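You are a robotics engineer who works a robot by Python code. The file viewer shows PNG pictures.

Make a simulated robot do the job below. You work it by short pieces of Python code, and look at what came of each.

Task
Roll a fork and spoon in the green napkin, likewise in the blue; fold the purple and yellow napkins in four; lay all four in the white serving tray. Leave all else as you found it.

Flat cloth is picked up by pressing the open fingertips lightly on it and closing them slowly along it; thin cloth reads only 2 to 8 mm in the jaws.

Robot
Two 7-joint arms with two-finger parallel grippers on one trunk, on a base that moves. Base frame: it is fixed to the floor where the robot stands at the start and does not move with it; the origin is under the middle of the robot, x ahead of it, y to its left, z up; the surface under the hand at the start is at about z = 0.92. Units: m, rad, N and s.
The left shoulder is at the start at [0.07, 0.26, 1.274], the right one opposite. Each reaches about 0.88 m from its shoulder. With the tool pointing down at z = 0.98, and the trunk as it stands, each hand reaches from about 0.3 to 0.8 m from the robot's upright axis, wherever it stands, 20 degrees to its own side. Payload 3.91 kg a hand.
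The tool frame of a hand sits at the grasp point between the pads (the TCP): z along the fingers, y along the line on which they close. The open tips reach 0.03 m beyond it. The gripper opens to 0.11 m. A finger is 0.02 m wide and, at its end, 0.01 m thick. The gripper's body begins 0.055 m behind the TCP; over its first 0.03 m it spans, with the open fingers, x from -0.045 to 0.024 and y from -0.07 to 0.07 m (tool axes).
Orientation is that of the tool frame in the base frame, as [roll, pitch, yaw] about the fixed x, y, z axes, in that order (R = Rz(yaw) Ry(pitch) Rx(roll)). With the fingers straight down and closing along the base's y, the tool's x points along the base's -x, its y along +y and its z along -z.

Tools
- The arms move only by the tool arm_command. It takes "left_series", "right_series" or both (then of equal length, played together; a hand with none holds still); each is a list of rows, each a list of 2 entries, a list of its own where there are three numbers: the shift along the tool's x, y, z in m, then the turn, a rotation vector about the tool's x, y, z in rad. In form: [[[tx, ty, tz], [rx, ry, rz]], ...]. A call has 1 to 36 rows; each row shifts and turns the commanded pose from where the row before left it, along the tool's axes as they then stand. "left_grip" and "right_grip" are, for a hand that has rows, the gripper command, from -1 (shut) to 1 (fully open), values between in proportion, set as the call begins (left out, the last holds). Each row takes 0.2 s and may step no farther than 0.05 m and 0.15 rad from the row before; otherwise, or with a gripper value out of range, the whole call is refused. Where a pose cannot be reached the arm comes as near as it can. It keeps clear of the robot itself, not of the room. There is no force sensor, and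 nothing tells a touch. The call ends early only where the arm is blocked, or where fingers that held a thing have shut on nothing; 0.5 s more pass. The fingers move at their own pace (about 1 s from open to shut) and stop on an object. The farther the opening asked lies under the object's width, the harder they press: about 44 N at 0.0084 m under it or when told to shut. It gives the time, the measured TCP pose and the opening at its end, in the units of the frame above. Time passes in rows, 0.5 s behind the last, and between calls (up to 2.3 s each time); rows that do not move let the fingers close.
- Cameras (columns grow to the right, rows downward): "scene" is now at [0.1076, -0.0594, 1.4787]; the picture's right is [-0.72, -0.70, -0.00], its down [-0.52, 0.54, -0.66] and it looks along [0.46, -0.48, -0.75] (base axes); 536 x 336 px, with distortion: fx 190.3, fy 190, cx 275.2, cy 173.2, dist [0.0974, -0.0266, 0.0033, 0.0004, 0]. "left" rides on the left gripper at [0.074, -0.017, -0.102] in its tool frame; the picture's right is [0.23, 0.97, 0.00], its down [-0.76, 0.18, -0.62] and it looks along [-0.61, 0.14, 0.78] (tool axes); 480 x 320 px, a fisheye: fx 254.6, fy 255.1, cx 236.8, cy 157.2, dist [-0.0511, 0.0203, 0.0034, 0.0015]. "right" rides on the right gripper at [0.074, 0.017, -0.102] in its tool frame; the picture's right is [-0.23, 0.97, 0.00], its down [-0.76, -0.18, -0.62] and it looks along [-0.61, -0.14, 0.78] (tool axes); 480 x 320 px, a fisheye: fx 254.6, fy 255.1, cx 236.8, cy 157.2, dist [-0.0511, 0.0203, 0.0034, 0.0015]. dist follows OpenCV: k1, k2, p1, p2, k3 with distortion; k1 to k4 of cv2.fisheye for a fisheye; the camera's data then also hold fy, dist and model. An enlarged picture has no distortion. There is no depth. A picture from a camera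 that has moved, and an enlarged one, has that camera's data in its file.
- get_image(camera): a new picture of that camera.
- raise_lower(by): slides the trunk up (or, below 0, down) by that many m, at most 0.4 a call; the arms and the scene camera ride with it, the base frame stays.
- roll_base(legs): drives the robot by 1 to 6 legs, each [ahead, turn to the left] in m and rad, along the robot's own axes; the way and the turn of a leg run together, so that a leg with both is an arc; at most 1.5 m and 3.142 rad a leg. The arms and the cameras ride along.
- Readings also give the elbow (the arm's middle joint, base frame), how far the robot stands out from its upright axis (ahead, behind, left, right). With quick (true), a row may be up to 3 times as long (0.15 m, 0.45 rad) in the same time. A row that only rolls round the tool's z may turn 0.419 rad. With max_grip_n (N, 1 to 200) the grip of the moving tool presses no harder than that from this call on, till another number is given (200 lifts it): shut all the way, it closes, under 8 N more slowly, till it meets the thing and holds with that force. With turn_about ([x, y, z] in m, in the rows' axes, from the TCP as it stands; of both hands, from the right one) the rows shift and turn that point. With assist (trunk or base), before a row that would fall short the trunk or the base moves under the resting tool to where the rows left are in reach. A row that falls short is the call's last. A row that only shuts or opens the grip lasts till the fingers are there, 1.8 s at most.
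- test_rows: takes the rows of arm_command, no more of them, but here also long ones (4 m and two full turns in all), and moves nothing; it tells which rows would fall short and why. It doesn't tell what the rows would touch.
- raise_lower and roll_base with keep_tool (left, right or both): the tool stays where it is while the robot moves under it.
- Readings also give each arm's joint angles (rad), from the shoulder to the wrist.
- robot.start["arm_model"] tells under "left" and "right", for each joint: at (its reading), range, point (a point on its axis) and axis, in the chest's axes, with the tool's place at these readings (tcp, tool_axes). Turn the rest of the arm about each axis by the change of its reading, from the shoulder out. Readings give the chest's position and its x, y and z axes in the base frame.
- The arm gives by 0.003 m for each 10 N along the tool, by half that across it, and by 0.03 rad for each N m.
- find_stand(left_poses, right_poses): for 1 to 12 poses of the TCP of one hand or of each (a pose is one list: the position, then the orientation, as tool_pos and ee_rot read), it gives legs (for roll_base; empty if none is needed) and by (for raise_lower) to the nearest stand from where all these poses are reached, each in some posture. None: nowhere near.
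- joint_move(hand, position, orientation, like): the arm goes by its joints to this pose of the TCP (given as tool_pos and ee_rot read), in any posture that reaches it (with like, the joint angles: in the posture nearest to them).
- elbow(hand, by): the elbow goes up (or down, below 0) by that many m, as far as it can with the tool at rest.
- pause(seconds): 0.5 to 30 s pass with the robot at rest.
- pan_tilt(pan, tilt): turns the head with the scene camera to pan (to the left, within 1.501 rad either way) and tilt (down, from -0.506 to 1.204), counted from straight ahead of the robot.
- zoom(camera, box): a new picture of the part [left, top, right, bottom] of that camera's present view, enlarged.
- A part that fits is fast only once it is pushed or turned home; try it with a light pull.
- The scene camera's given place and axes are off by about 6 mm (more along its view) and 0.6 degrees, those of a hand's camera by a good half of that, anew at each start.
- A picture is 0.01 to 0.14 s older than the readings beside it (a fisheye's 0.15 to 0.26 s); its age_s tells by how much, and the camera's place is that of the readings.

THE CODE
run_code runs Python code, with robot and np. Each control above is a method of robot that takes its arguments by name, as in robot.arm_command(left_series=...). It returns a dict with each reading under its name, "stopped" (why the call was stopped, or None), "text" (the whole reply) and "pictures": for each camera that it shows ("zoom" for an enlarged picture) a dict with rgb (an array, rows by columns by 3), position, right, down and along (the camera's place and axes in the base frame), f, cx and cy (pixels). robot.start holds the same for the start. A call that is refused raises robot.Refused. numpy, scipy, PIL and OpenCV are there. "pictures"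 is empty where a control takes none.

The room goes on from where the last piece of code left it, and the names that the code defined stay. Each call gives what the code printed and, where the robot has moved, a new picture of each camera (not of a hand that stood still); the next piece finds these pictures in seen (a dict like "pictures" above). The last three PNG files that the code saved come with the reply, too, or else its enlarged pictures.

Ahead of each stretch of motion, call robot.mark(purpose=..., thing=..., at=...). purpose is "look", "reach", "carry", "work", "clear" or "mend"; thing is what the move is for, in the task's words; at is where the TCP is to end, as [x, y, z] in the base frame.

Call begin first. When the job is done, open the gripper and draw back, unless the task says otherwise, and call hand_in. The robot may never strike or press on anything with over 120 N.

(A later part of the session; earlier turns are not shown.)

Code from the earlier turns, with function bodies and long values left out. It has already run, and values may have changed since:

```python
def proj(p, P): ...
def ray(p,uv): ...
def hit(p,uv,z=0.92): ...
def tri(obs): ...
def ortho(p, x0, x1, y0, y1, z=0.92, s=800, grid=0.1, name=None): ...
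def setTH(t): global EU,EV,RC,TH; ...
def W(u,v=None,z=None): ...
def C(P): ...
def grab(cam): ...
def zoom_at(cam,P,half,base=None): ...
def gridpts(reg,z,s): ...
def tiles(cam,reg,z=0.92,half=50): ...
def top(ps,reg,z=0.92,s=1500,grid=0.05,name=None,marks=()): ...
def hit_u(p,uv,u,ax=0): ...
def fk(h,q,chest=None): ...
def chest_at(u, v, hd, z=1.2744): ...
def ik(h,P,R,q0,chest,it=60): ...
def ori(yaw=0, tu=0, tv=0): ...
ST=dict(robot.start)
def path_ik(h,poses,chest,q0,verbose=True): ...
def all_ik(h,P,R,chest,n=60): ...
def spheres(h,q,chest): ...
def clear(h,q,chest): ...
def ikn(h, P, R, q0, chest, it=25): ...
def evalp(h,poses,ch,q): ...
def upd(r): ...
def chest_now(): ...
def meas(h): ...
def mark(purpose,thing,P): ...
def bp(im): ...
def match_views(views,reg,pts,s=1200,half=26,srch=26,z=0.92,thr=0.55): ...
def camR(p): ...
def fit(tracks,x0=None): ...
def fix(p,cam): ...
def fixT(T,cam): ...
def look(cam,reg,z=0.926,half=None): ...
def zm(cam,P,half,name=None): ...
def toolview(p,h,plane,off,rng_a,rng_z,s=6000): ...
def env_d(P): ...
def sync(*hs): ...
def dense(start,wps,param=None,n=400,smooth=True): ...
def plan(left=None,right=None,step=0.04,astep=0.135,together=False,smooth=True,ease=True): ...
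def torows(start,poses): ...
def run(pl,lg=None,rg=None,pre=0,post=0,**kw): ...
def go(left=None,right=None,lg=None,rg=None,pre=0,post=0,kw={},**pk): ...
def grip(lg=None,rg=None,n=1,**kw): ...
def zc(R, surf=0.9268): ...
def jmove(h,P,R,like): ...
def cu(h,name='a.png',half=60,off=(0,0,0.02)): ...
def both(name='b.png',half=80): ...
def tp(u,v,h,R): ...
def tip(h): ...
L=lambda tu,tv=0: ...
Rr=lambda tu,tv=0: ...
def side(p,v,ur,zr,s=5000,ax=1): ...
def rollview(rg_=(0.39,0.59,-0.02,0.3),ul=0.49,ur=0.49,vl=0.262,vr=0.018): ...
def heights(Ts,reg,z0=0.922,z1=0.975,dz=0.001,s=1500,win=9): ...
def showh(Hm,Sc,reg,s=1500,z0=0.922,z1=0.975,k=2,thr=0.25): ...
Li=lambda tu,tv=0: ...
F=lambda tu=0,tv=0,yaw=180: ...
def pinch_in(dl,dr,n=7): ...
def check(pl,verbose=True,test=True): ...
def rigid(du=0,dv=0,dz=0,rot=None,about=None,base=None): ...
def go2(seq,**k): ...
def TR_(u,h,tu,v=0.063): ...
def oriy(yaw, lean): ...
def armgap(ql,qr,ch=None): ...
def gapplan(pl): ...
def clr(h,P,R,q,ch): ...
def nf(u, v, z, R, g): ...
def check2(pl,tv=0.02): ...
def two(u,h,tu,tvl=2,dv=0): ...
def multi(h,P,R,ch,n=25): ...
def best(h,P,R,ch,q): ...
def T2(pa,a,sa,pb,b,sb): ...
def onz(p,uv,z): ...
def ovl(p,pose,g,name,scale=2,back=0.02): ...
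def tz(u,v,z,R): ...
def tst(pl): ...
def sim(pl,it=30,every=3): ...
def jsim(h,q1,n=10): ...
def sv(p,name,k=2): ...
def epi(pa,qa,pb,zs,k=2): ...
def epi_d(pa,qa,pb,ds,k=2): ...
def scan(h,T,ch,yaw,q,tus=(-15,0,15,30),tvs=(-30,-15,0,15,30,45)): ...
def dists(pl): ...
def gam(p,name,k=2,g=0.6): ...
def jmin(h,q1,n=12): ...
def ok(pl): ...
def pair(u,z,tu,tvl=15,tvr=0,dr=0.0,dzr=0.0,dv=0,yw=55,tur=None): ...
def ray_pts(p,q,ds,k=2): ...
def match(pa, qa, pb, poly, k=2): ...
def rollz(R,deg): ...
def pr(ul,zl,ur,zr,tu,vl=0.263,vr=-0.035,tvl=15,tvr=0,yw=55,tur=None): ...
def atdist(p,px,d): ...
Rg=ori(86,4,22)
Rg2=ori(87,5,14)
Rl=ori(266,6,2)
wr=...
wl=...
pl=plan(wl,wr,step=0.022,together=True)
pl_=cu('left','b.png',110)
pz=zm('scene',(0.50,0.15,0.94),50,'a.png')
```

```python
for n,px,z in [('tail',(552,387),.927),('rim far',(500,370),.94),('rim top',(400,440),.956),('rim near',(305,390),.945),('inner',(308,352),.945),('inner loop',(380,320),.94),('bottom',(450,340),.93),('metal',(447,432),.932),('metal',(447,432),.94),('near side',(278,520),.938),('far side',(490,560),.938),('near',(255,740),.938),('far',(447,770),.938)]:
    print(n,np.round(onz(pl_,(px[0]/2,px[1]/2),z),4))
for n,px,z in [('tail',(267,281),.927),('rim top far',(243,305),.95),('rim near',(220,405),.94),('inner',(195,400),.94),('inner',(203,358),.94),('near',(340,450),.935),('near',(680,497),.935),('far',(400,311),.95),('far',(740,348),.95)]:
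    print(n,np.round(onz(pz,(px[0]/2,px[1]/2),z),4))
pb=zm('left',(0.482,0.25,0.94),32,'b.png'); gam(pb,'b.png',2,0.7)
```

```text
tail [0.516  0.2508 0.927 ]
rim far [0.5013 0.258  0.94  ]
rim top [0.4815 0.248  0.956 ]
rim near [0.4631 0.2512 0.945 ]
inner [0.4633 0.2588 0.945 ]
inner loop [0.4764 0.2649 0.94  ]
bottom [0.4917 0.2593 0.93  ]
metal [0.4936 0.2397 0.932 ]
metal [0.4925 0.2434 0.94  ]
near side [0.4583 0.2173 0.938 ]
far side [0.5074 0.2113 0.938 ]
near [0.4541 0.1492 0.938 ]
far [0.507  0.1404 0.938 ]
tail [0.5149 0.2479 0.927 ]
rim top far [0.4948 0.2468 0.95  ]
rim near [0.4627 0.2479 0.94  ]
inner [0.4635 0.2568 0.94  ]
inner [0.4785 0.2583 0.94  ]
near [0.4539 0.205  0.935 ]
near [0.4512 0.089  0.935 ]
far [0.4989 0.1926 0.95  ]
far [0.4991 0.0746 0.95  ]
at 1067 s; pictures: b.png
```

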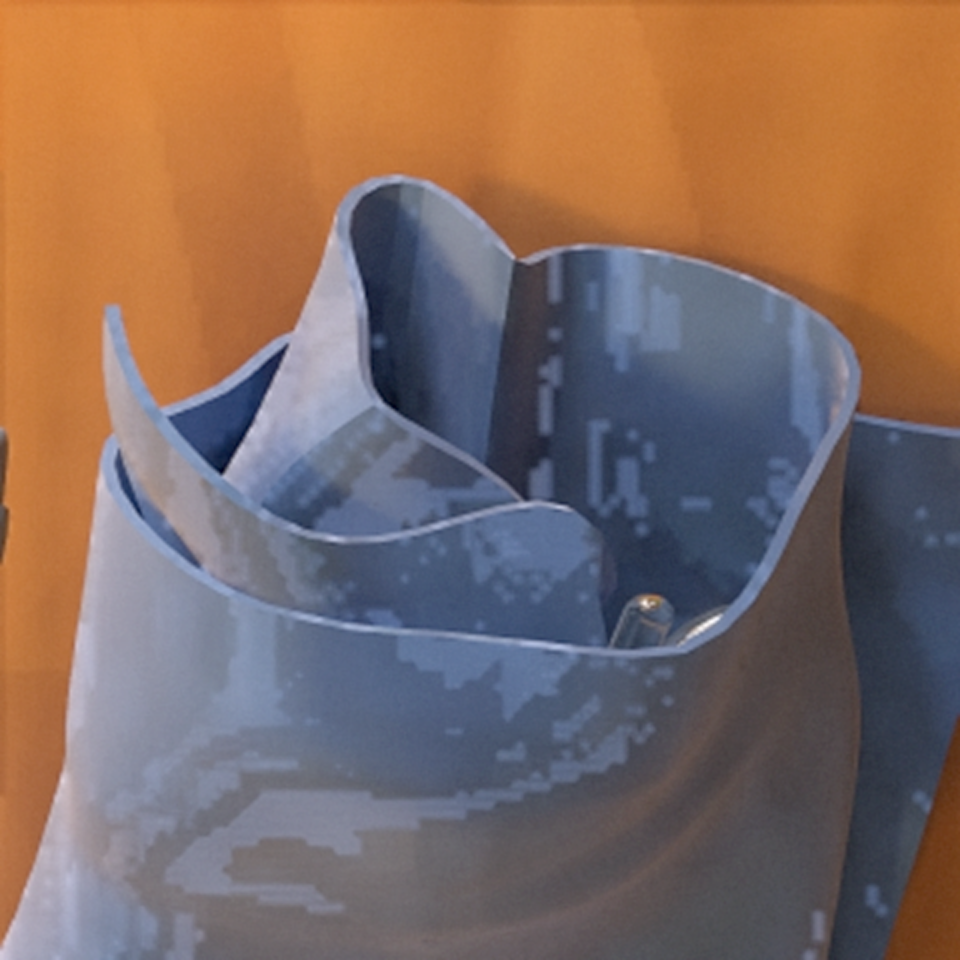

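```python
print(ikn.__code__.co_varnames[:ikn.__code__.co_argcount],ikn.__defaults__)
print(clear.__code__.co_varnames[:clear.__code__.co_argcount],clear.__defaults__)
import io,contextlib
def tryL(u,v,tu,tv,h=0.02):
    wl=[tp(0.50,0.22,0.09,L(8,0)),tp((0.5+u)/2,(0.22+v)/2,0.10,L((8+tu)/2,tv/2)),tp(u,v,0.07,L(tu,tv)),tp(u,v,h,L(tu,tv))]
    pl=plan(wl,None,step=0.05)
    s=io.StringIO()
    with contextlib.redirect_stdout(s): check2(pl)
    return s.getvalue().strip()
for u in (0.69,0.645):
  for v in (-0.06,-0.085):
    for tu in (20,28):
      for tv in (-8,-15,-22):
        print(u,v,tu,tv,tryL(u,v,tu,tv)[13:150])
```

```text
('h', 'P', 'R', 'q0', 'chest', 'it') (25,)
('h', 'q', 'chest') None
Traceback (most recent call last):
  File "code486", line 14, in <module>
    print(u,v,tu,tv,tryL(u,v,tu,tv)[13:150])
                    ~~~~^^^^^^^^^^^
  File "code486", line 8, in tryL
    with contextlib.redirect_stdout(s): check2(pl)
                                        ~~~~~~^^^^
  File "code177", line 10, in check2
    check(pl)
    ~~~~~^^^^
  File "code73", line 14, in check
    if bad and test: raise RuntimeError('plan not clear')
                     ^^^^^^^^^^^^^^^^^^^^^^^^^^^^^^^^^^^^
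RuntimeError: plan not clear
at 1067 s; pictures: scene
```

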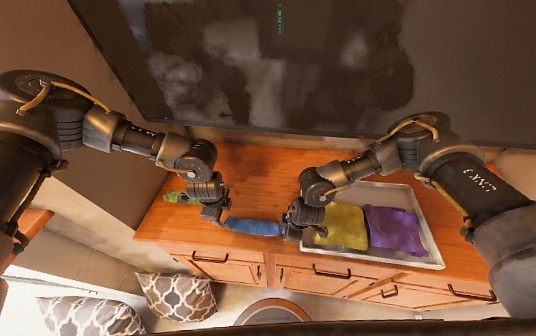

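```python
def tryH(hand,wps):
    pl=plan(wps,None,step=0.05) if hand=='left' else plan(None,wps,step=0.05)
    s=io.StringIO()
    try:
        with contextlib.redirect_stdout(s): check2(pl)
    except RuntimeError as e: pass
    return s.getvalue().strip().split('\n')[0]
for u in (0.69,0.645):
  for v in (-0.06,-0.085):
    for tu in (20,28):
      for tv in (-8,-15,-22):
        wl=[tp(0.50,0.22,0.09,L(8,0)),tp((0.5+u)/2,(0.22+v)/2,0.10,L((8+tu)/2,tv/2)),tp(u,v,0.07,L(tu,tv)),tp(u,v,0.02,L(tu,tv))]
        print(u,v,tu,tv,tryH('left',wl)[13:150])
```

```text
0.69 -0.06 20 -8  err 0.087 margin 0.01 clear L/R/TV/back [0.044 0.797 0.006 0.166] [0 7 9 9] q [ 1.25 -0.39 -2.    0.5  -0.87 -0.1   0.92] elb [0.45 0.17
0.69 -0.06 20 -15  err 0.000 margin 0.02 clear L/R/TV/back [0.044 0.787 0.01  0.191] [0 8 7 8] q [ 1.26 -0.39 -1.97  0.66 -0.76 -0.1   0.94] elb [0.45 0.17
0.69 -0.06 20 -22  err 0.000 margin 0.12 clear L/R/TV/back [0.044 0.797 0.011 0.191] [0 8 7 8] q [ 1.24 -0.28 -1.93  0.79 -0.65 -0.1   0.92] elb [0.45 0.21
0.69 -0.06 28 -8  err 0.014 margin 0.01 clear L/R/TV/back [0.044 0.781 0.036 0.201] [0 8 7 9] q [ 1.23 -0.39 -1.95  0.72 -0.79 -0.37  0.94] elb [0.44 0.17
0.69 -0.06 28 -15  err 0.000 margin 0.10 clear L/R/TV/back [0.044 0.786 0.036 0.206] [0 8 7 8] q [ 1.23 -0.31 -1.94  0.86 -0.67 -0.36  0.94] elb [0.45 0.2 
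0.69 -0.06 28 -22  err 0.000 margin 0.18 clear L/R/TV/back [0.044 0.796 0.036 0.205] [0 8 7 8] q [ 1.21 -0.22 -1.92  0.95 -0.55 -0.33  0.9 ] elb [0.45 0.23
0.69 -0.085 20 -8  err 0.170 margin 0.01 clear L/R/TV/back [ 0.043  0.798 -0.016  0.147] [ 0  7  8 10] q [ 1.21 -0.39 -2.    0.33 -0.88 -0.07  0.86] elb [0
0.69 -0.085 20 -15  err 0.070 margin 0.01 clear L/R/TV/back [0.043 0.774 0.008 0.169] [ 0  8  8 10] q [ 1.23 -0.39 -1.97  0.52 -0.77 -0.07  0.9 ] elb [0.44 
0.69 -0.085 20 -22  err 0.000 margin 0.03 clear L/R/TV/back [0.043 0.772 0.01  0.191] [0 9 8 9] q [ 1.22 -0.37 -1.93  0.66 -0.66 -0.07  0.9 ] elb [0.44 0.18
0.69 -0.085 28 -8  err 0.074 margin 0.01 clear L/R/TV/back [0.043 0.786 0.023 0.183] [ 0  8  8 10] q [ 1.18 -0.39 -1.87  0.58 -0.8  -0.4   0.84] elb [0.44 
0.69 -0.085 28 -15  err 0.000 margin 0.02 clear L/R/TV/back [0.043 0.761 0.035 0.206] [0 9 8 9] q [ 1.2  -0.39 -1.92  0.74 -0.68 -0.34  0.9 ] elb [0.44 0.17
0.69 -0.085 28 -22  err 0.000 margin 0.11 clear L/R/TV/back [0.043 0.771 0.036 0.205] [0 9 8 9] q [ 1.19 -0.29 -1.9   0.85 -0.56 -0.31  0.88] elb [0.45 0.21
0.645 -0.06 20 -8  err 0.000 margin 0.01 clear L/R/TV/back [0.043 0.776 0.052 0.236] [0 8 7 8] q [ 1.28 -0.39 -1.97  0.86 -0.9  -0.28  1.1 ] elb [0.45 0.17
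0.645 -0.06 20 -15  err 0.000 margin 0.12 clear L/R/TV/back [0.043 0.787 0.052 0.236] [0 8 7 8] q [ 1.27 -0.29 -1.94  0.99 -0.78 -0.29  1.08] elb [0.46 0.21
0.645 -0.06 20 -22  err 0.000 margin 0.21 clear L/R/TV/back [0.043 0.797 0.052 0.236] [0 8 7 8] q [ 1.25 -0.19 -1.92  1.07 -0.66 -0.28  1.03] elb [0.46 0.24
0.645 -0.06 28 -8  err 0.000 margin 0.06 clear L/R/TV/back [0.043 0.776 0.077 0.251] [0 8 6 8] q [ 1.25 -0.34 -1.96  1.   -0.85 -0.51  1.12] elb [0.45 0.19
0.645 -0.06 28 -15  err 0.000 margin 0.16 clear L/R/TV/back [0.043 0.786 0.078 0.251] [0 8 6 8] q [ 1.24 -0.24 -1.94  1.11 -0.71 -0.51  1.07] elb [0.46 0.23
0.645 -0.06 28 -22  err 0.000 margin 0.25 clear L/R/TV/back [0.043 0.796 0.078 0.25 ] [0 8 7 8] q [ 1.22 -0.16 -1.93  1.18 -0.57 -0.48  0.99] elb [0.46 0.26
0.645 -0.085 20 -8  err 0.056 margin 0.01 clear L/R/TV/back [0.044 0.775 0.042 0.216] [0 7 9 9] q [ 1.24 -0.39 -1.93  0.73 -0.92 -0.28  1.03] elb [0.45 0.17
0.645 -0.085 20 -15  err 0.000 margin 0.04 clear L/R/TV/back [0.044 0.762 0.053 0.236] [0 8 7 8] q [ 1.25 -0.36 -1.94  0.88 -0.79 -0.27  1.06] elb [0.45 0.18
0.645 -0.085 20 -22  err 0.000 margin 0.14 clear L/R/TV/back [0.044 0.772 0.052 0.236] [0 8 7 8] q [ 1.24 -0.26 -1.91  0.99 -0.67 -0.26  1.02] elb [0.46 0.22
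0.645 -0.085 28 -8  err 0.017 margin 0.01 clear L/R/TV/back [0.044 0.761 0.077 0.244] [0 9 6 8] q [ 1.22 -0.39 -1.92  0.89 -0.85 -0.51  1.06] elb [0.44 0.17
0.645 -0.085 28 -15  err 0.000 margin 0.09 clear L/R/TV/back [0.044 0.761 0.078 0.251] [0 8 6 8] q [ 1.22 -0.31 -1.93  1.02 -0.72 -0.49  1.05] elb [0.45 0.2 
0.645 -0.085 28 -22  err 0.000 margin 0.18 clear L/R/TV/back [0.044 0.771 0.078 0.25 ] [0 8 7 8] q [ 1.2  -0.22 -1.92  1.11 -0.58 -0.47  0.99] elb [0.45 0.23
at 1067 s; pictures: scene
```

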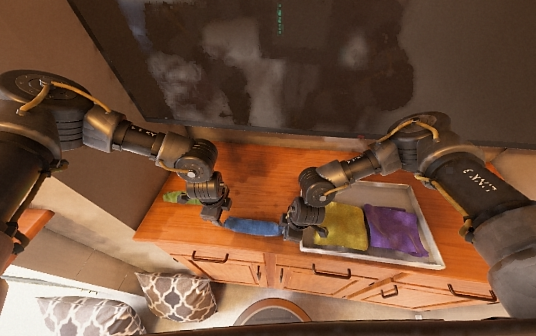

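```python
Rl=ori(268,6,10)
mark('reach','blue napkin roll',(0.481,0.246,0.957))
go([tp(0.485,0.251,0.035,ori(267,6,7)),tp(0.483,0.249,0.0062,Rl)],None,step=0.018)
print(tip('left'))
pl_=cu('left','b.png',80); gam(pl_,'b.png',2,0.7)
```

```text
left t1068.0 at [0.4797 0.2458 0.9559] dev mm [-0.8  1.  -1. ] rot [-0.007  0.004  0.003] w 0.0642 elb [0.46 0.4  1.35] cl [0.081 1.019 0.136]
[0.48212954 0.24982889 0.93235801]
at 1068 s; pictures: scene, left, b.png
```

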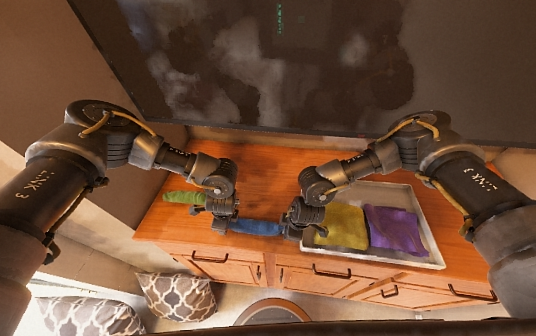

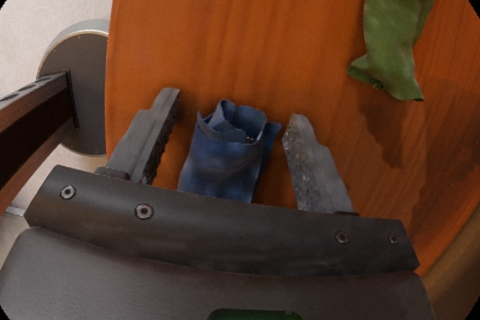

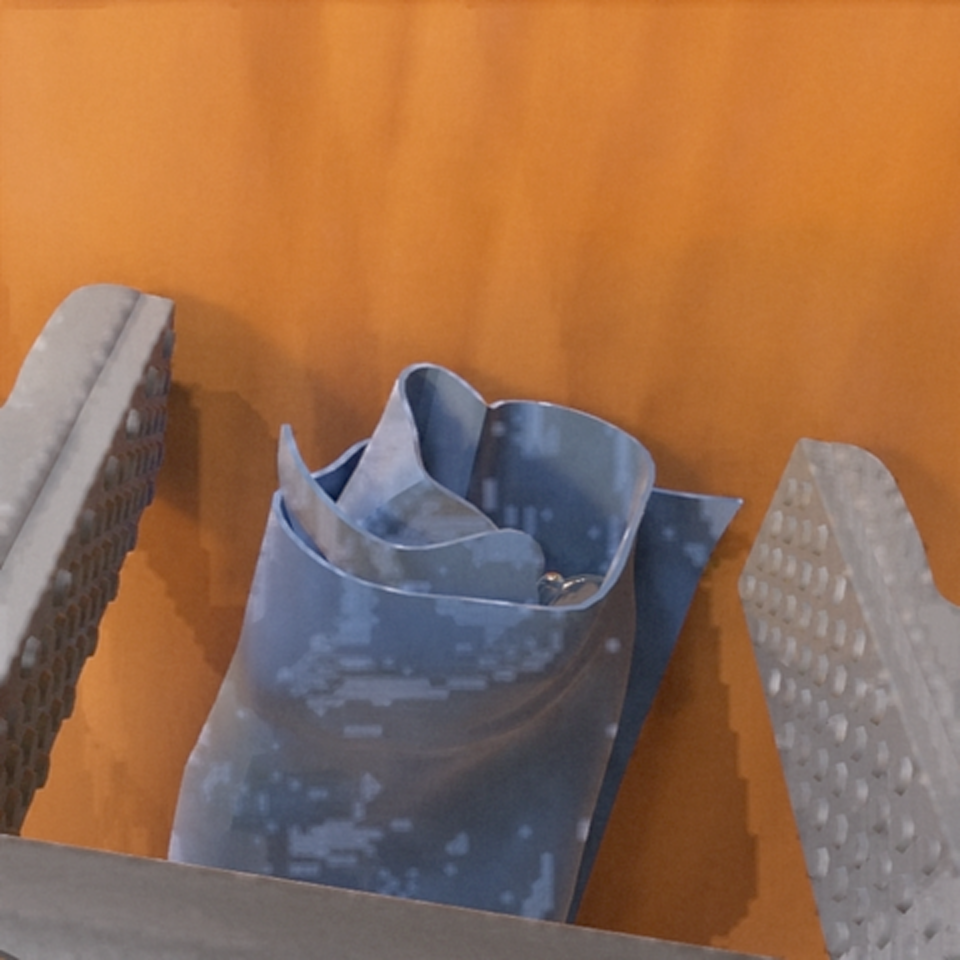

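```python
go([tp(0.484,0.2465,0.0062,Rl)],None,step=0.01)
grip(0.0,None,1,max_grip_n=7)
print(ST['left_width'],tip('left'),tip('right'))
pl_=cu('left','b.png',70); gam(pl_,'b.png',2,0.7)
pz=zm('scene',(0.49,0.14,0.94),46,'a.png'); gam(pz,'a.png',2,0.7)
```

```text
left t1068.5 at [0.4811 0.2439 0.9559] dev mm [-0.4  1.6 -1. ] rot [-0.007  0.002  0.002] w 0.0642 elb [0.46 0.39 1.35] cl [0.083 1.017 0.135]
left t1071.4 at [0.4811 0.2441 0.9562] dev mm [-0.4  1.8 -0.7] rot [-0.007 -0.002  0.002] w 0.0266 elb [0.46 0.39 1.35] cl [0.083 1.017 0.135]
0.0266 [0.48358665 0.24811023 0.93267198] [0.47492721 0.02840321 0.93578837]
at 1072 s; pictures: scene, left, b.png, a.png
```

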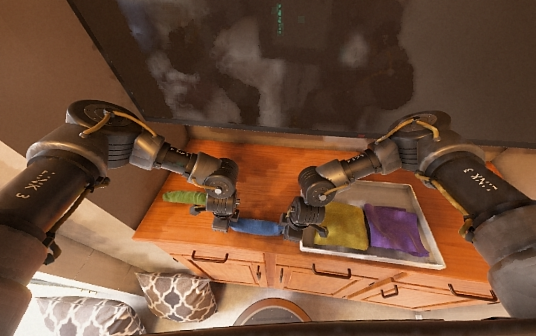

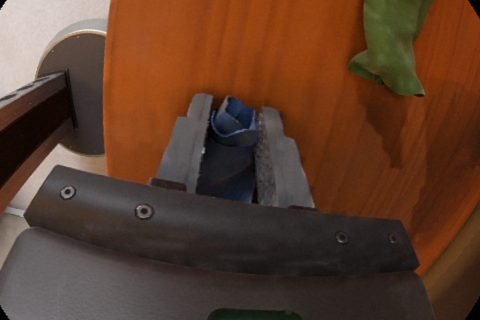

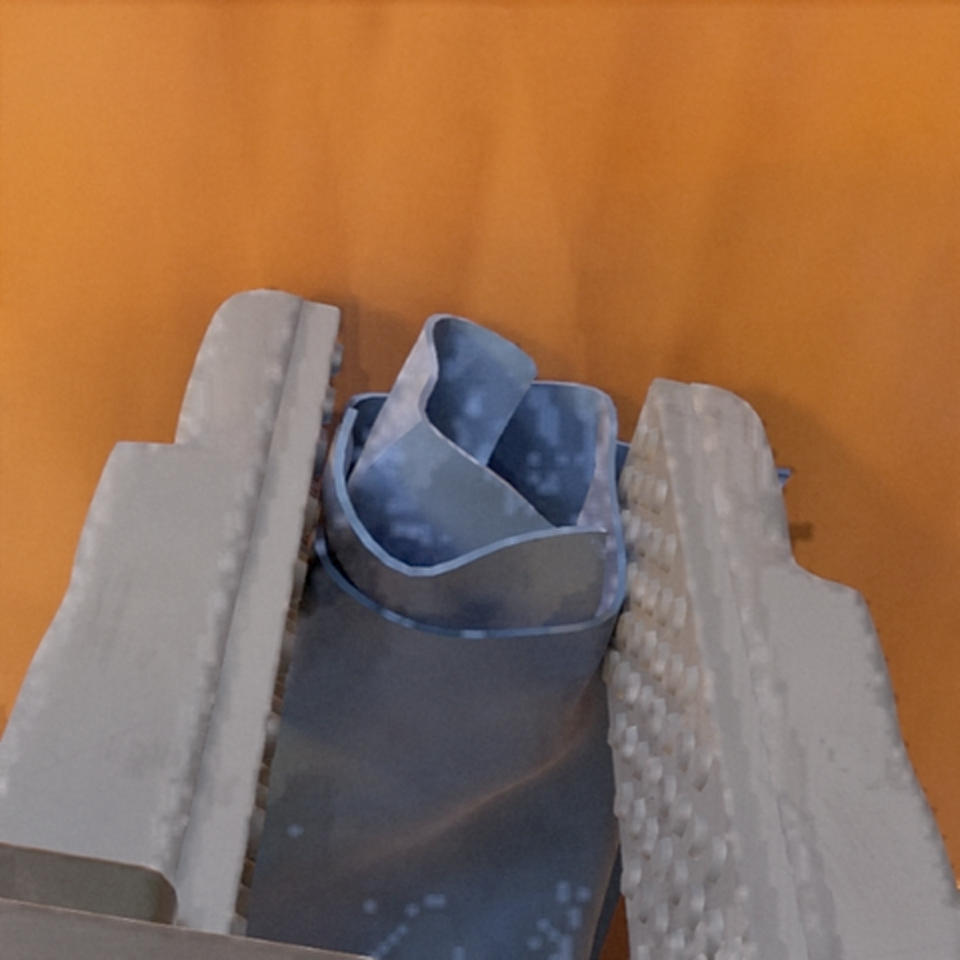

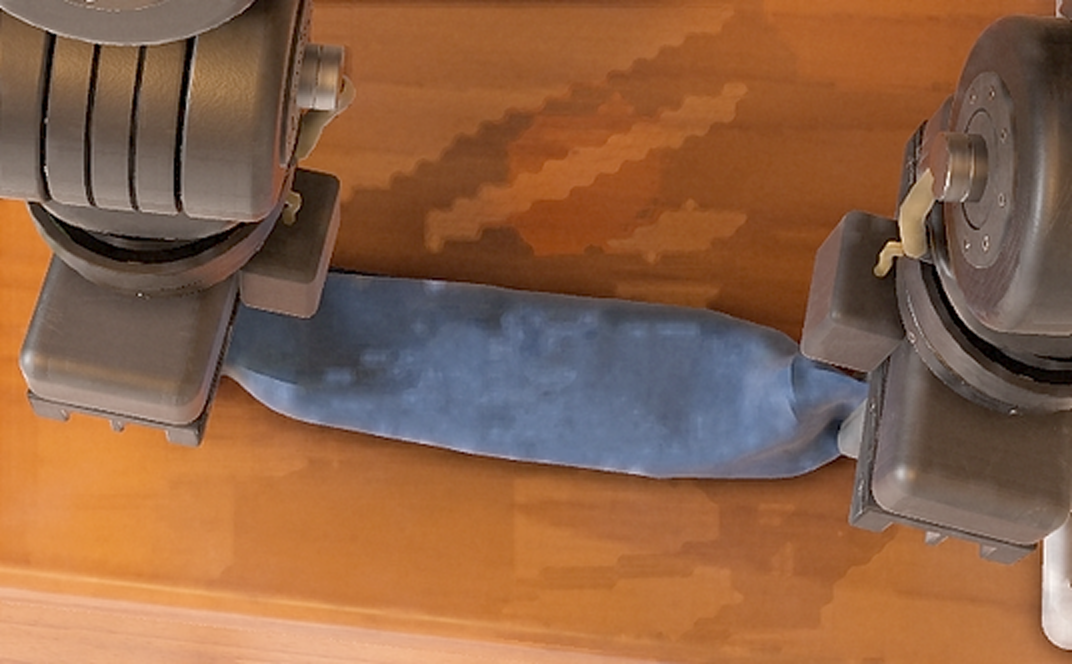

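```python
grip(0.0,None,3,max_grip_n=26)
print(ST['left_width'],tip('left'),tip('right'))
pl_=cu('left','b.png',70); gam(pl_,'b.png',2,0.7)
pz=zm('scene',(0.49,0.14,0.94),46,'a.png'); gam(pz,'a.png',2,0.7)
```

```text
left t1072.6 at [0.4811 0.2441 0.956 ] dev mm [-0.4  1.8 -0.9] rot [-0.007 -0.002  0.002] w 0.0055 elb [0.46 0.39 1.35] cl [0.083 1.017 0.135]
0.0055 [0.48367794 0.24815106 0.93247198] [0.4747616  0.02823173 0.93568649]
at 1073 s; pictures: scene, left, b.png, a.png
```

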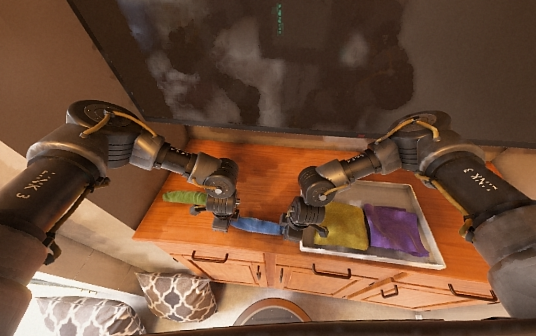

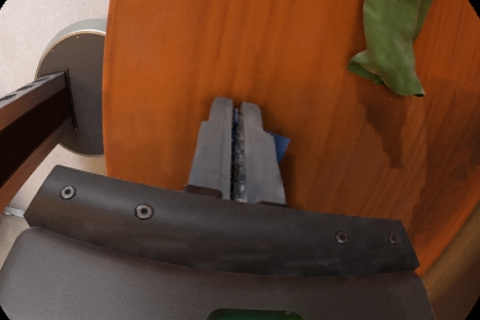

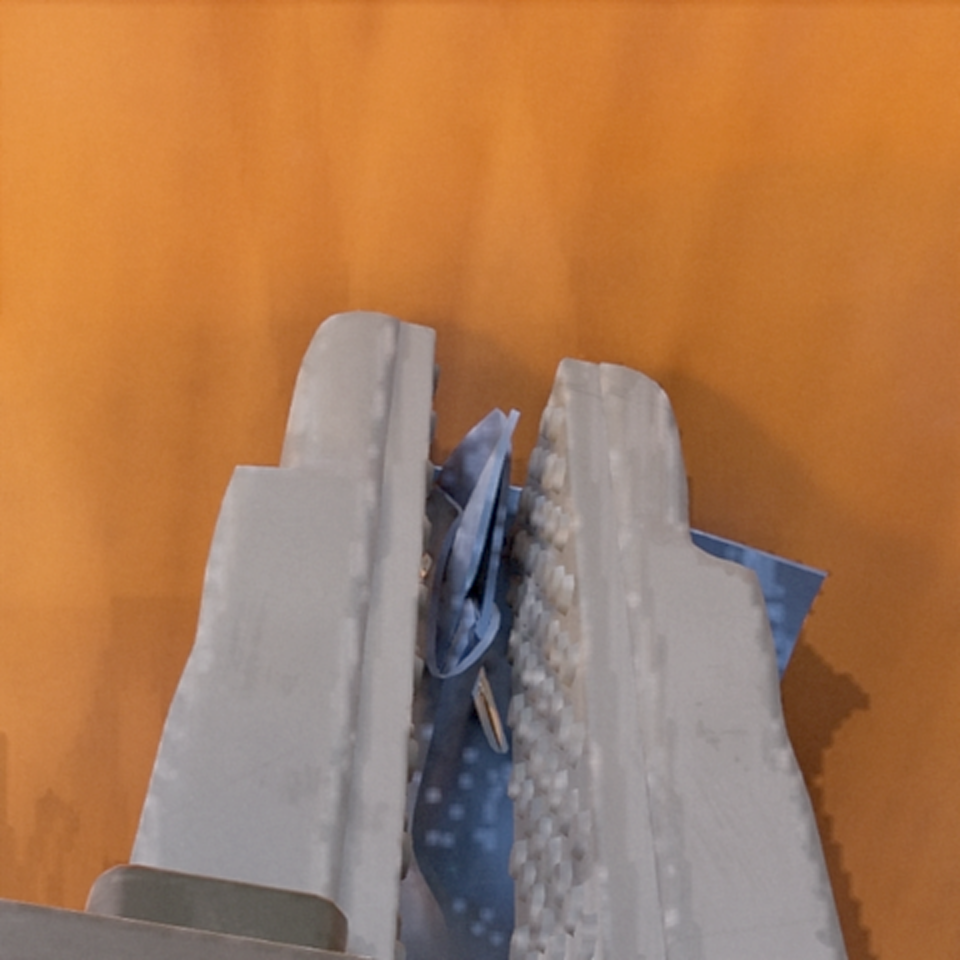

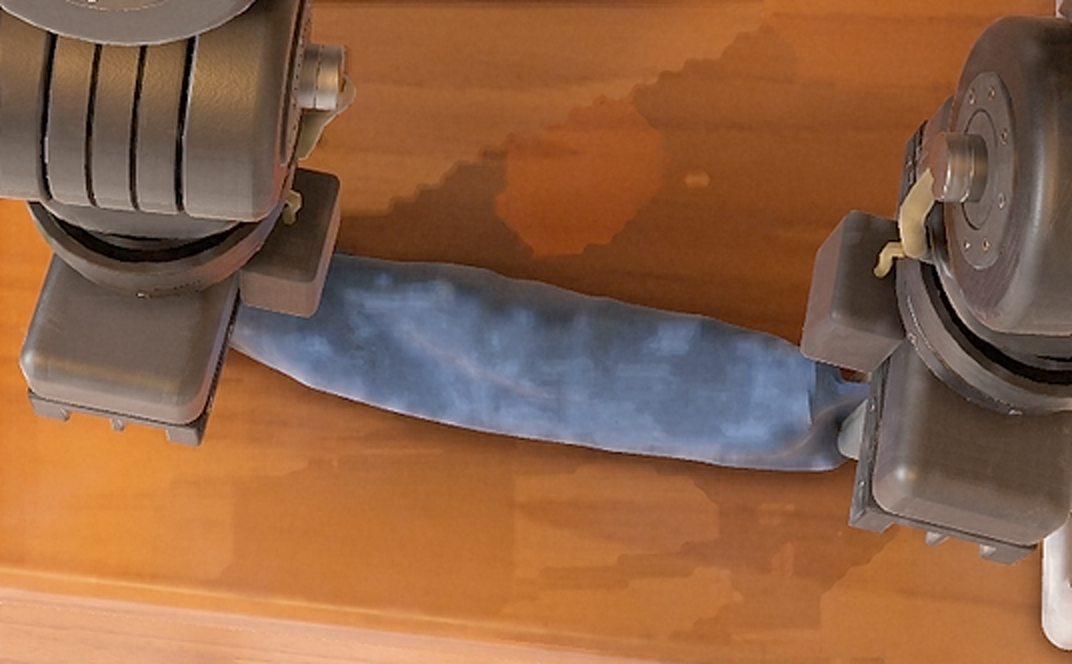

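```python
pb=zm('left',(0.483,0.243,0.95),34,'b.png'); gam(pb,'b.png',2,0.6)
pa=zm('scene',(0.478,0.05,0.945),16,'a.png'); gam(pa,'a.png',2,0.6)
pc=cu('right','c.png',70); gam(pc,'c.png',2,0.6)
```

```text
at 1073 s; pictures: b.png, a.png, c.png
```

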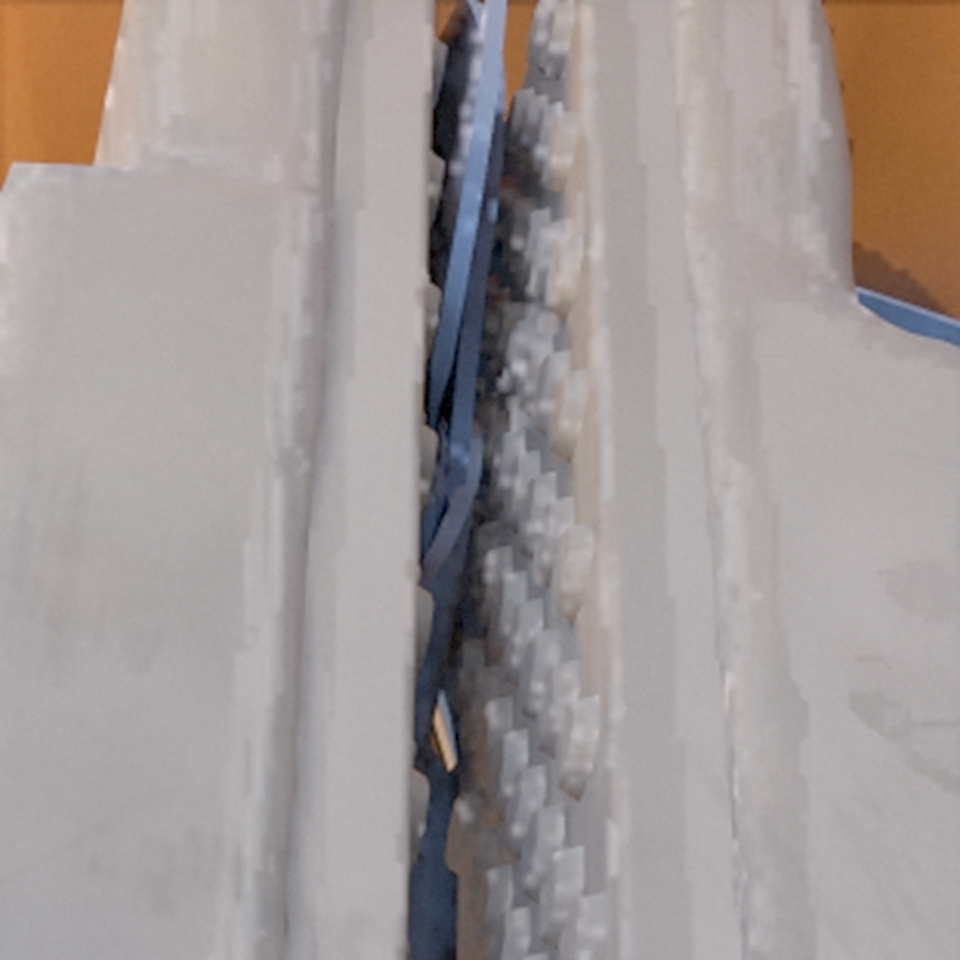

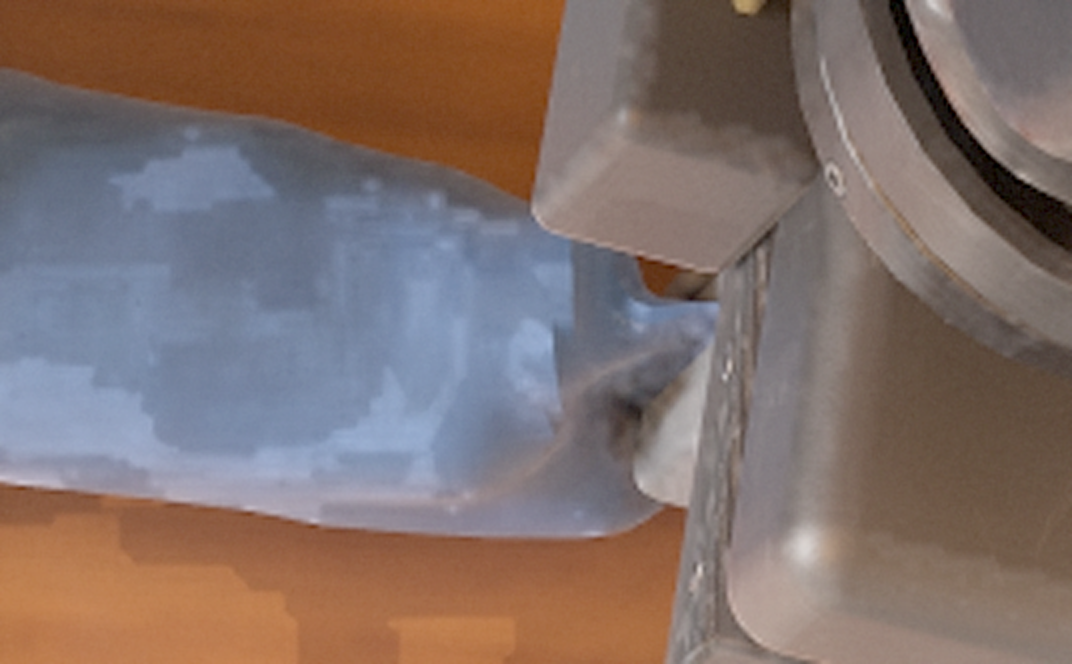

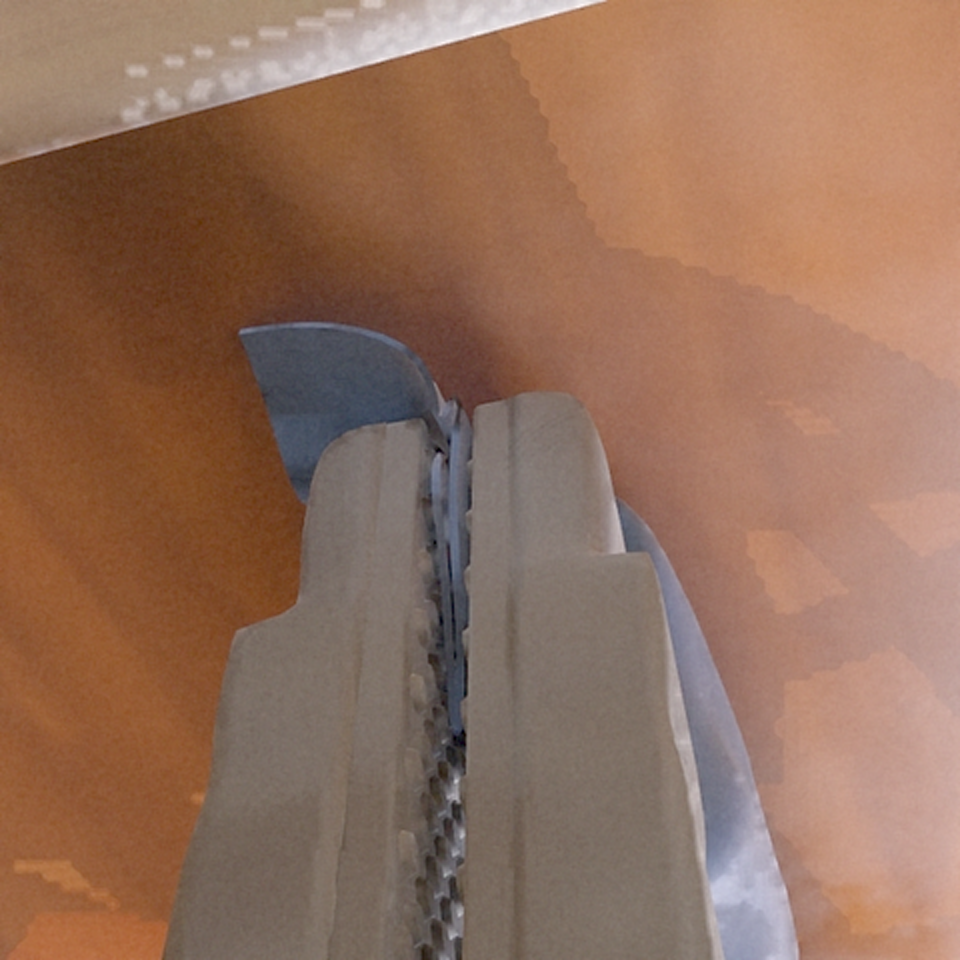

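```python
mark('carry','blue napkin roll',(0.675,-0.19,0.968))
grip(0.0,0.0,1,max_grip_n=32)
print(ST['left_width'],ST['right_width'])
go([tp(0.486,0.2505,0.026,ori(268,7,8))],[tp(0.474,0.027,0.026,ori(87,7,13))],step=0.008)
print(tip('left'),tip('right'),np.linalg.norm(tip('left')-tip('right')))
pl_=cu('left','b.png',70); gam(pl_,'b.png',2,0.7)
pz=zm('scene',(0.49,0.14,0.95),46,'a.png'); gam(pz,'a.png',2,0.7)
```

```text
left t1073.5 at [0.4814 0.2443 0.9559] dev mm [-0.1  1.9 -1. ] rot [-0.007 -0.002  0.003] w 0.0037 elb [0.46 0.39 1.35] cl [0.083 1.017 0.135]
right t1073.5 at [0.4727 0.0226 0.9589] dev mm [ 1.8 -1.6  0.5] rot [-0.005 -0.004  0.   ] w 0.0032 elb [ 0.55 -0.23  1.32] cl [0.503 0.559 0.047]
0.0037 0.0032
left t1074.7 at [0.4828 0.2483 0.976 ] dev mm [-0.3  1.1 -0.8] rot [-0.003  0.003 -0.001] w 0.0034 elb [0.46 0.41 1.36] cl [0.066 1.03  0.138]
right t1074.7 at [0.4728 0.0206 0.9766] dev mm [ 1.7 -1.1  0.2] rot [-0.008 -0.003  0.004] w 0.0032 elb [ 0.56 -0.22  1.34] cl [0.504 0.57  0.042]
[0.48566232 0.25153194 0.95239341] [0.47576932 0.02577835 0.95336107] 0.22597233165844657
at 1075 s; pictures: scene, right, left, b.png, a.png
```

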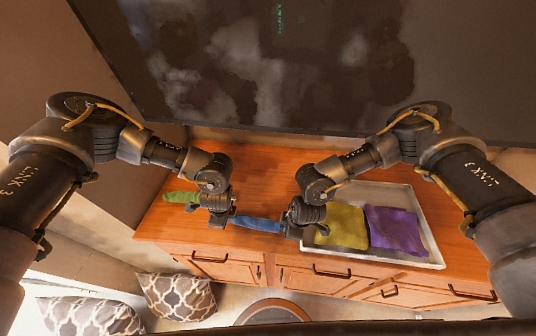

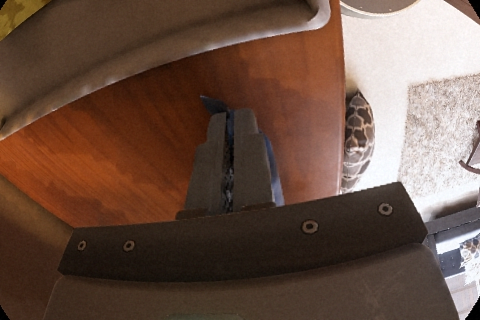

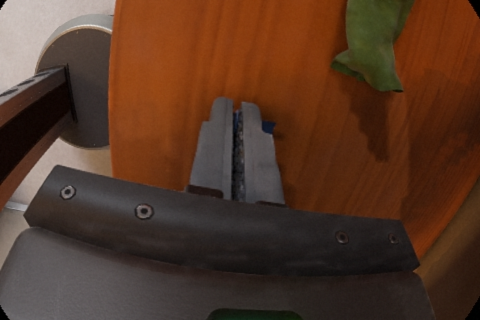

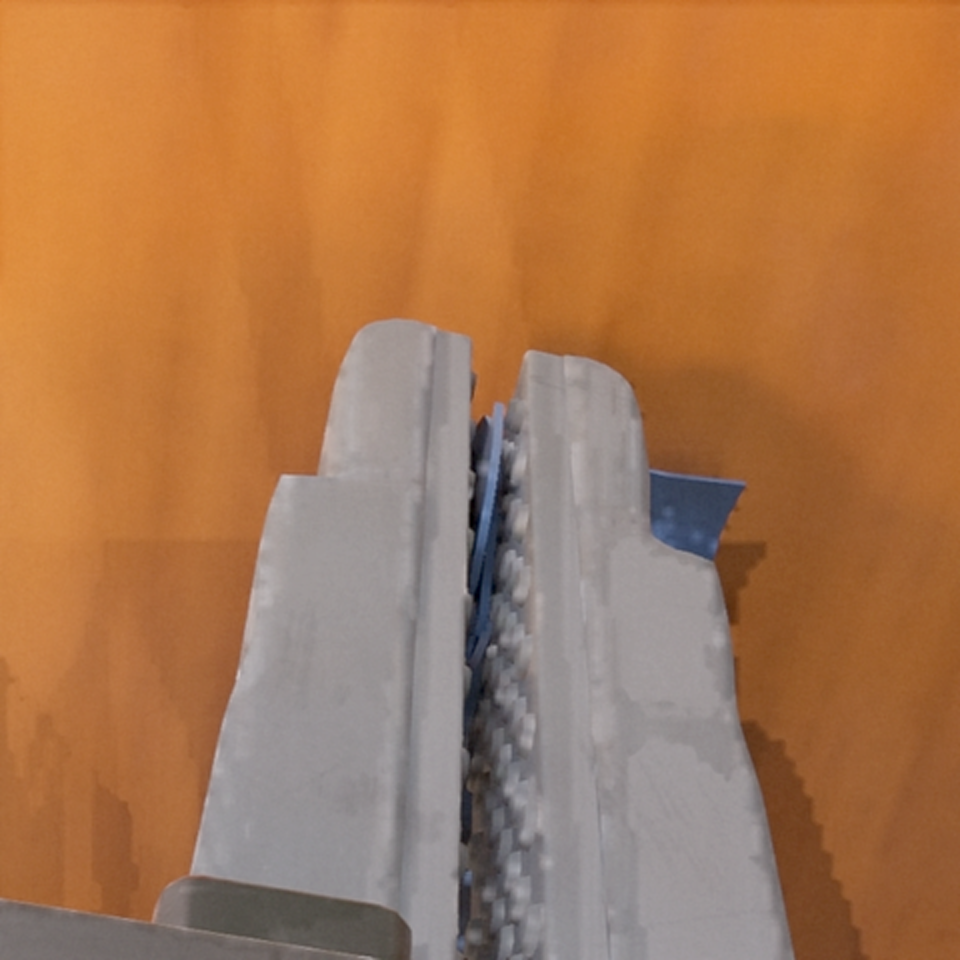

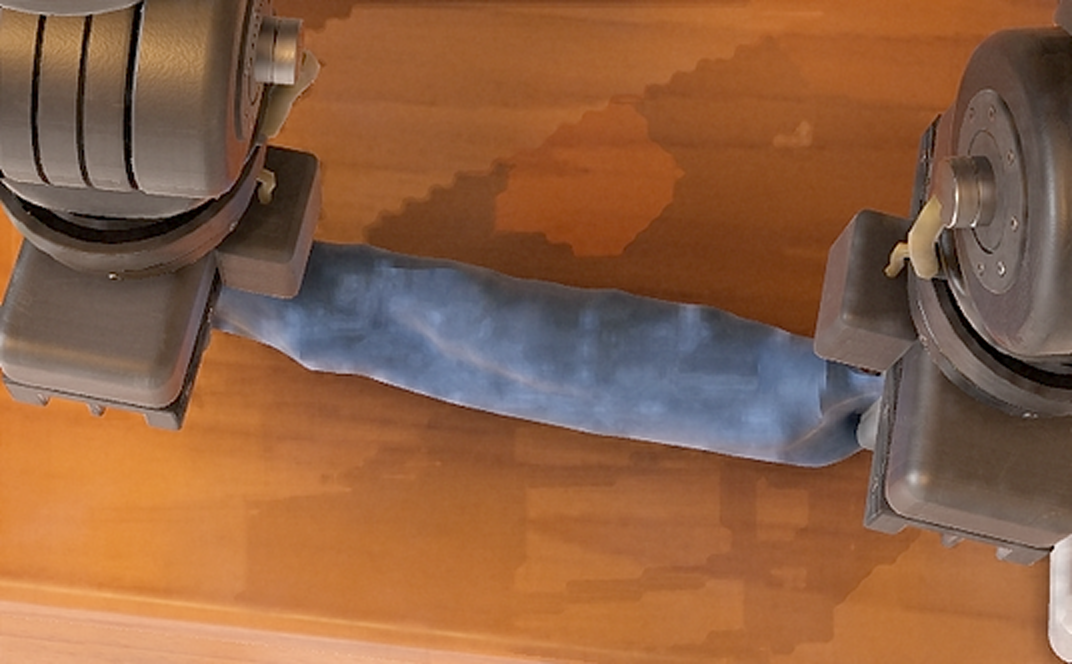

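```python
def two(u,v,h,tu,tvl,tvr,sep,du=0.0,yw=0):
    return tp(u+du/2,v,h,ori(270+yw,tu,tvl)), tp(u-du/2,v-sep,h,ori(90+yw,tu,tvr))
ws=[two(0.495,0.235,0.068,9,6,12,0.2235,0.011,-2.5),two(0.55,0.16,0.088,15,0,8,0.2232,0.007,-1.5),two(0.63,0.05,0.09,22,-8,2,0.2228,0.003,-0.5),two(0.682,-0.045,0.078,27,-14,-3,0.2222),two(0.693,-0.066,0.052,27,-15,-4,0.222)]
wend=[two(0.688,-0.068,0.022,27,-15,-4,0.2215)]
pl=plan([w[0] for w in ws+wend],[w[1] for w in ws+wend],step=0.025,together=True); print(ok(pl)); check2(pl); gapplan(pl); sim(pl,every=4)
sep=[np.linalg.norm((np.array(a[0])+0.024*np.array(a[1])[:,2])-(np.array(b[0])+0.024*np.array(b[1])[:,2])) for a,b in zip(pl['left'],pl['right'])]
print(np.round(sep,4))
```

```text
(True, 'every row is in reach')
left 19 rows; err 0.000 margin 0.09 clear L/R/TV/back [0.068 0.778 0.039 0.202] [ 0 18 16 16] q [ 1.21 -0.31 -1.84  0.83 -0.72 -0.39  0.87] elb [0.45 0.2  1.28]
right 19 rows; err 0.000 margin 0.37 clear L/R/TV/back [0.505 0.33  0.028 0.202] [ 0 16 16 16] q [ 1.33  0.89 -1.97  1.71 -0.73 -0.64  0.82] elb [ 0.47 -0.46  1.34]
arm gap min 0.127 at row 0, end 0.145
l 0 0.000 0.33 [ 1.52  0.22 -2.17  1.93 -1.13 -0.39  1.49] elb [0.47 0.41 1.38] wr [0.46 0.22 1.18] [0.07 1.03 0.13]
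l 4 0.000 0.39 [ 1.61  0.14 -2.11  1.89 -1.08 -0.35  1.52] elb [0.48 0.38 1.42] wr [0.49 0.18 1.22] [0.1  0.99 0.12]
l 8 0.000 0.43 [ 1.54  0.04 -1.99  1.66 -1.04 -0.38  1.41] elb [0.48 0.34 1.39] wr [0.53 0.12 1.22] [0.14 0.93 0.09]
l 12 0.000 0.32 [ 1.41 -0.09 -1.82  1.35 -0.99 -0.44  1.2 ] elb [0.48 0.29 1.35] wr [0.56 0.05 1.21] [0.19 0.86 0.06]
l 16 0.000 0.15 [ 1.16 -0.25 -1.53  0.9  -0.85 -0.58  0.69] elb [0.45 0.22 1.27] wr [ 0.6  -0.01  1.17] [0.25 0.78 0.03]
l 18 0.000 0.14 [ 1.01 -0.27 -1.38  0.82 -0.73 -0.68  0.41] elb [0.43 0.21 1.23] wr [ 0.59 -0.01  1.13] [0.26 0.78 0.05]
r 0 0.000 0.47 [ 1.39  0.24 -2.03  2.04 -1.   -0.57  1.88] elb [ 0.56 -0.23  1.33] wr [ 0.45 -0.02  1.17] [0.51 0.56 0.04]
r 4 0.000 0.37 [ 1.56  0.37 -2.08  2.14 -1.04 -0.54  1.86] elb [ 0.56 -0.28  1.4 ] wr [ 0.48 -0.07  1.22] [0.56 0.51 0.04]
r 8 0.000 0.42 [ 1.56  0.58 -2.06  2.08 -1.05 -0.57  1.59] elb [ 0.54 -0.35  1.4 ] wr [ 0.52 -0.14  1.22] [0.64 0.44 0.06]
r 12 0.000 0.44 [ 1.51  0.78 -1.98  1.96 -1.02 -0.61  1.25] elb [ 0.51 -0.42  1.38] wr [ 0.56 -0.21  1.21] [0.71 0.37 0.05]
r 16 0.000 0.57 [ 1.32  0.93 -1.82  1.76 -0.89 -0.64  0.85] elb [ 0.47 -0.47  1.35] wr [ 0.6  -0.27  1.18] [0.75 0.32 0.03]
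r 18 0.000 0.65 [ 1.18  0.93 -1.73  1.7  -0.82 -0.68  0.74] elb [ 0.46 -0.47  1.32] wr [ 0.59 -0.28  1.14] [0.75 0.32 0.03]
[0.2238 0.2238 0.2237 0.2236 0.2235 0.2233 0.2233 0.2232 0.2231 0.223
 0.2229 0.2228 0.2227 0.2225 0.2224 0.2222 0.2221 0.2216 0.2215]
at 1075 s; pictures: scene
```

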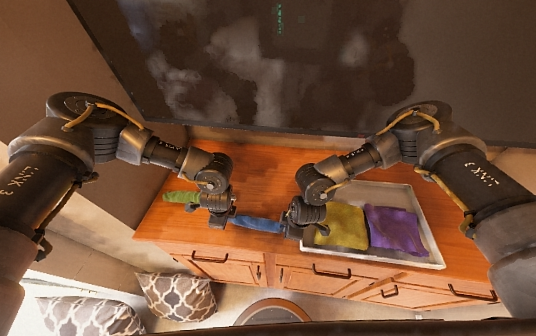

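```python
ws=[two(0.495,0.235,0.068,9,6,12,0.2235,0.011,-2.5),two(0.55,0.16,0.088,15,0,8,0.2232,0.007,-1.5),two(0.63,0.05,0.09,23,-8,2,0.2228,0.003,-0.5),two(0.68,-0.045,0.076,29,-14,-3,0.2222),two(0.691,-0.066,0.05,29,-15,-4,0.222)]
pl=plan([w[0] for w in ws],[w[1] for w in ws],step=0.022,together=True); print(ok(pl)); check2(pl)
run(pl)
print(tip('left'),tip('right'),ST['left_width'],ST['right_width'])
both('b.png',90)
pz=zm('scene',(0.68,-0.18,0.96),48,'a.png'); gam(pz,'a.png',2,0.7)
```

```text
(True, 'every row is in reach')
left 20 rows; err 0.000 margin 0.12 clear L/R/TV/back [0.068 0.78  0.046 0.207] [ 0 19 19 19] q [ 1.26 -0.28 -1.84  0.94 -0.75 -0.44  0.94] elb [0.46 0.21 1.3 ]
right 20 rows; err 0.000 margin 0.37 clear L/R/TV/back [0.505 0.325 0.036 0.206] [ 0 19 19 19] q [ 1.38  0.92 -1.97  1.78 -0.77 -0.67  0.86] elb [ 0.47 -0.46  1.36]
left t1079.2 at [ 0.6802 -0.0587  0.9993] dev mm [0.7 1.4 1.9] rot [-0.     0.001  0.005] w 0.0033 elb [0.46 0.2  1.33] cl [0.266 0.781 0.051]
right t1079.2 at [ 0.6815 -0.2874  1.0014] dev mm [ 2.1 -1.   3.3] rot [-0.006 -0.005  0.002] w 0.0031 elb [ 0.48 -0.46  1.38] cl [0.754 0.334 0.035]
[ 0.69166566 -0.06458759  0.97908574] [ 0.69317525 -0.28910296  0.98052855] 0.0033 0.0031
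at 1079 s; pictures: scene, right, left, b.png, a.png
```

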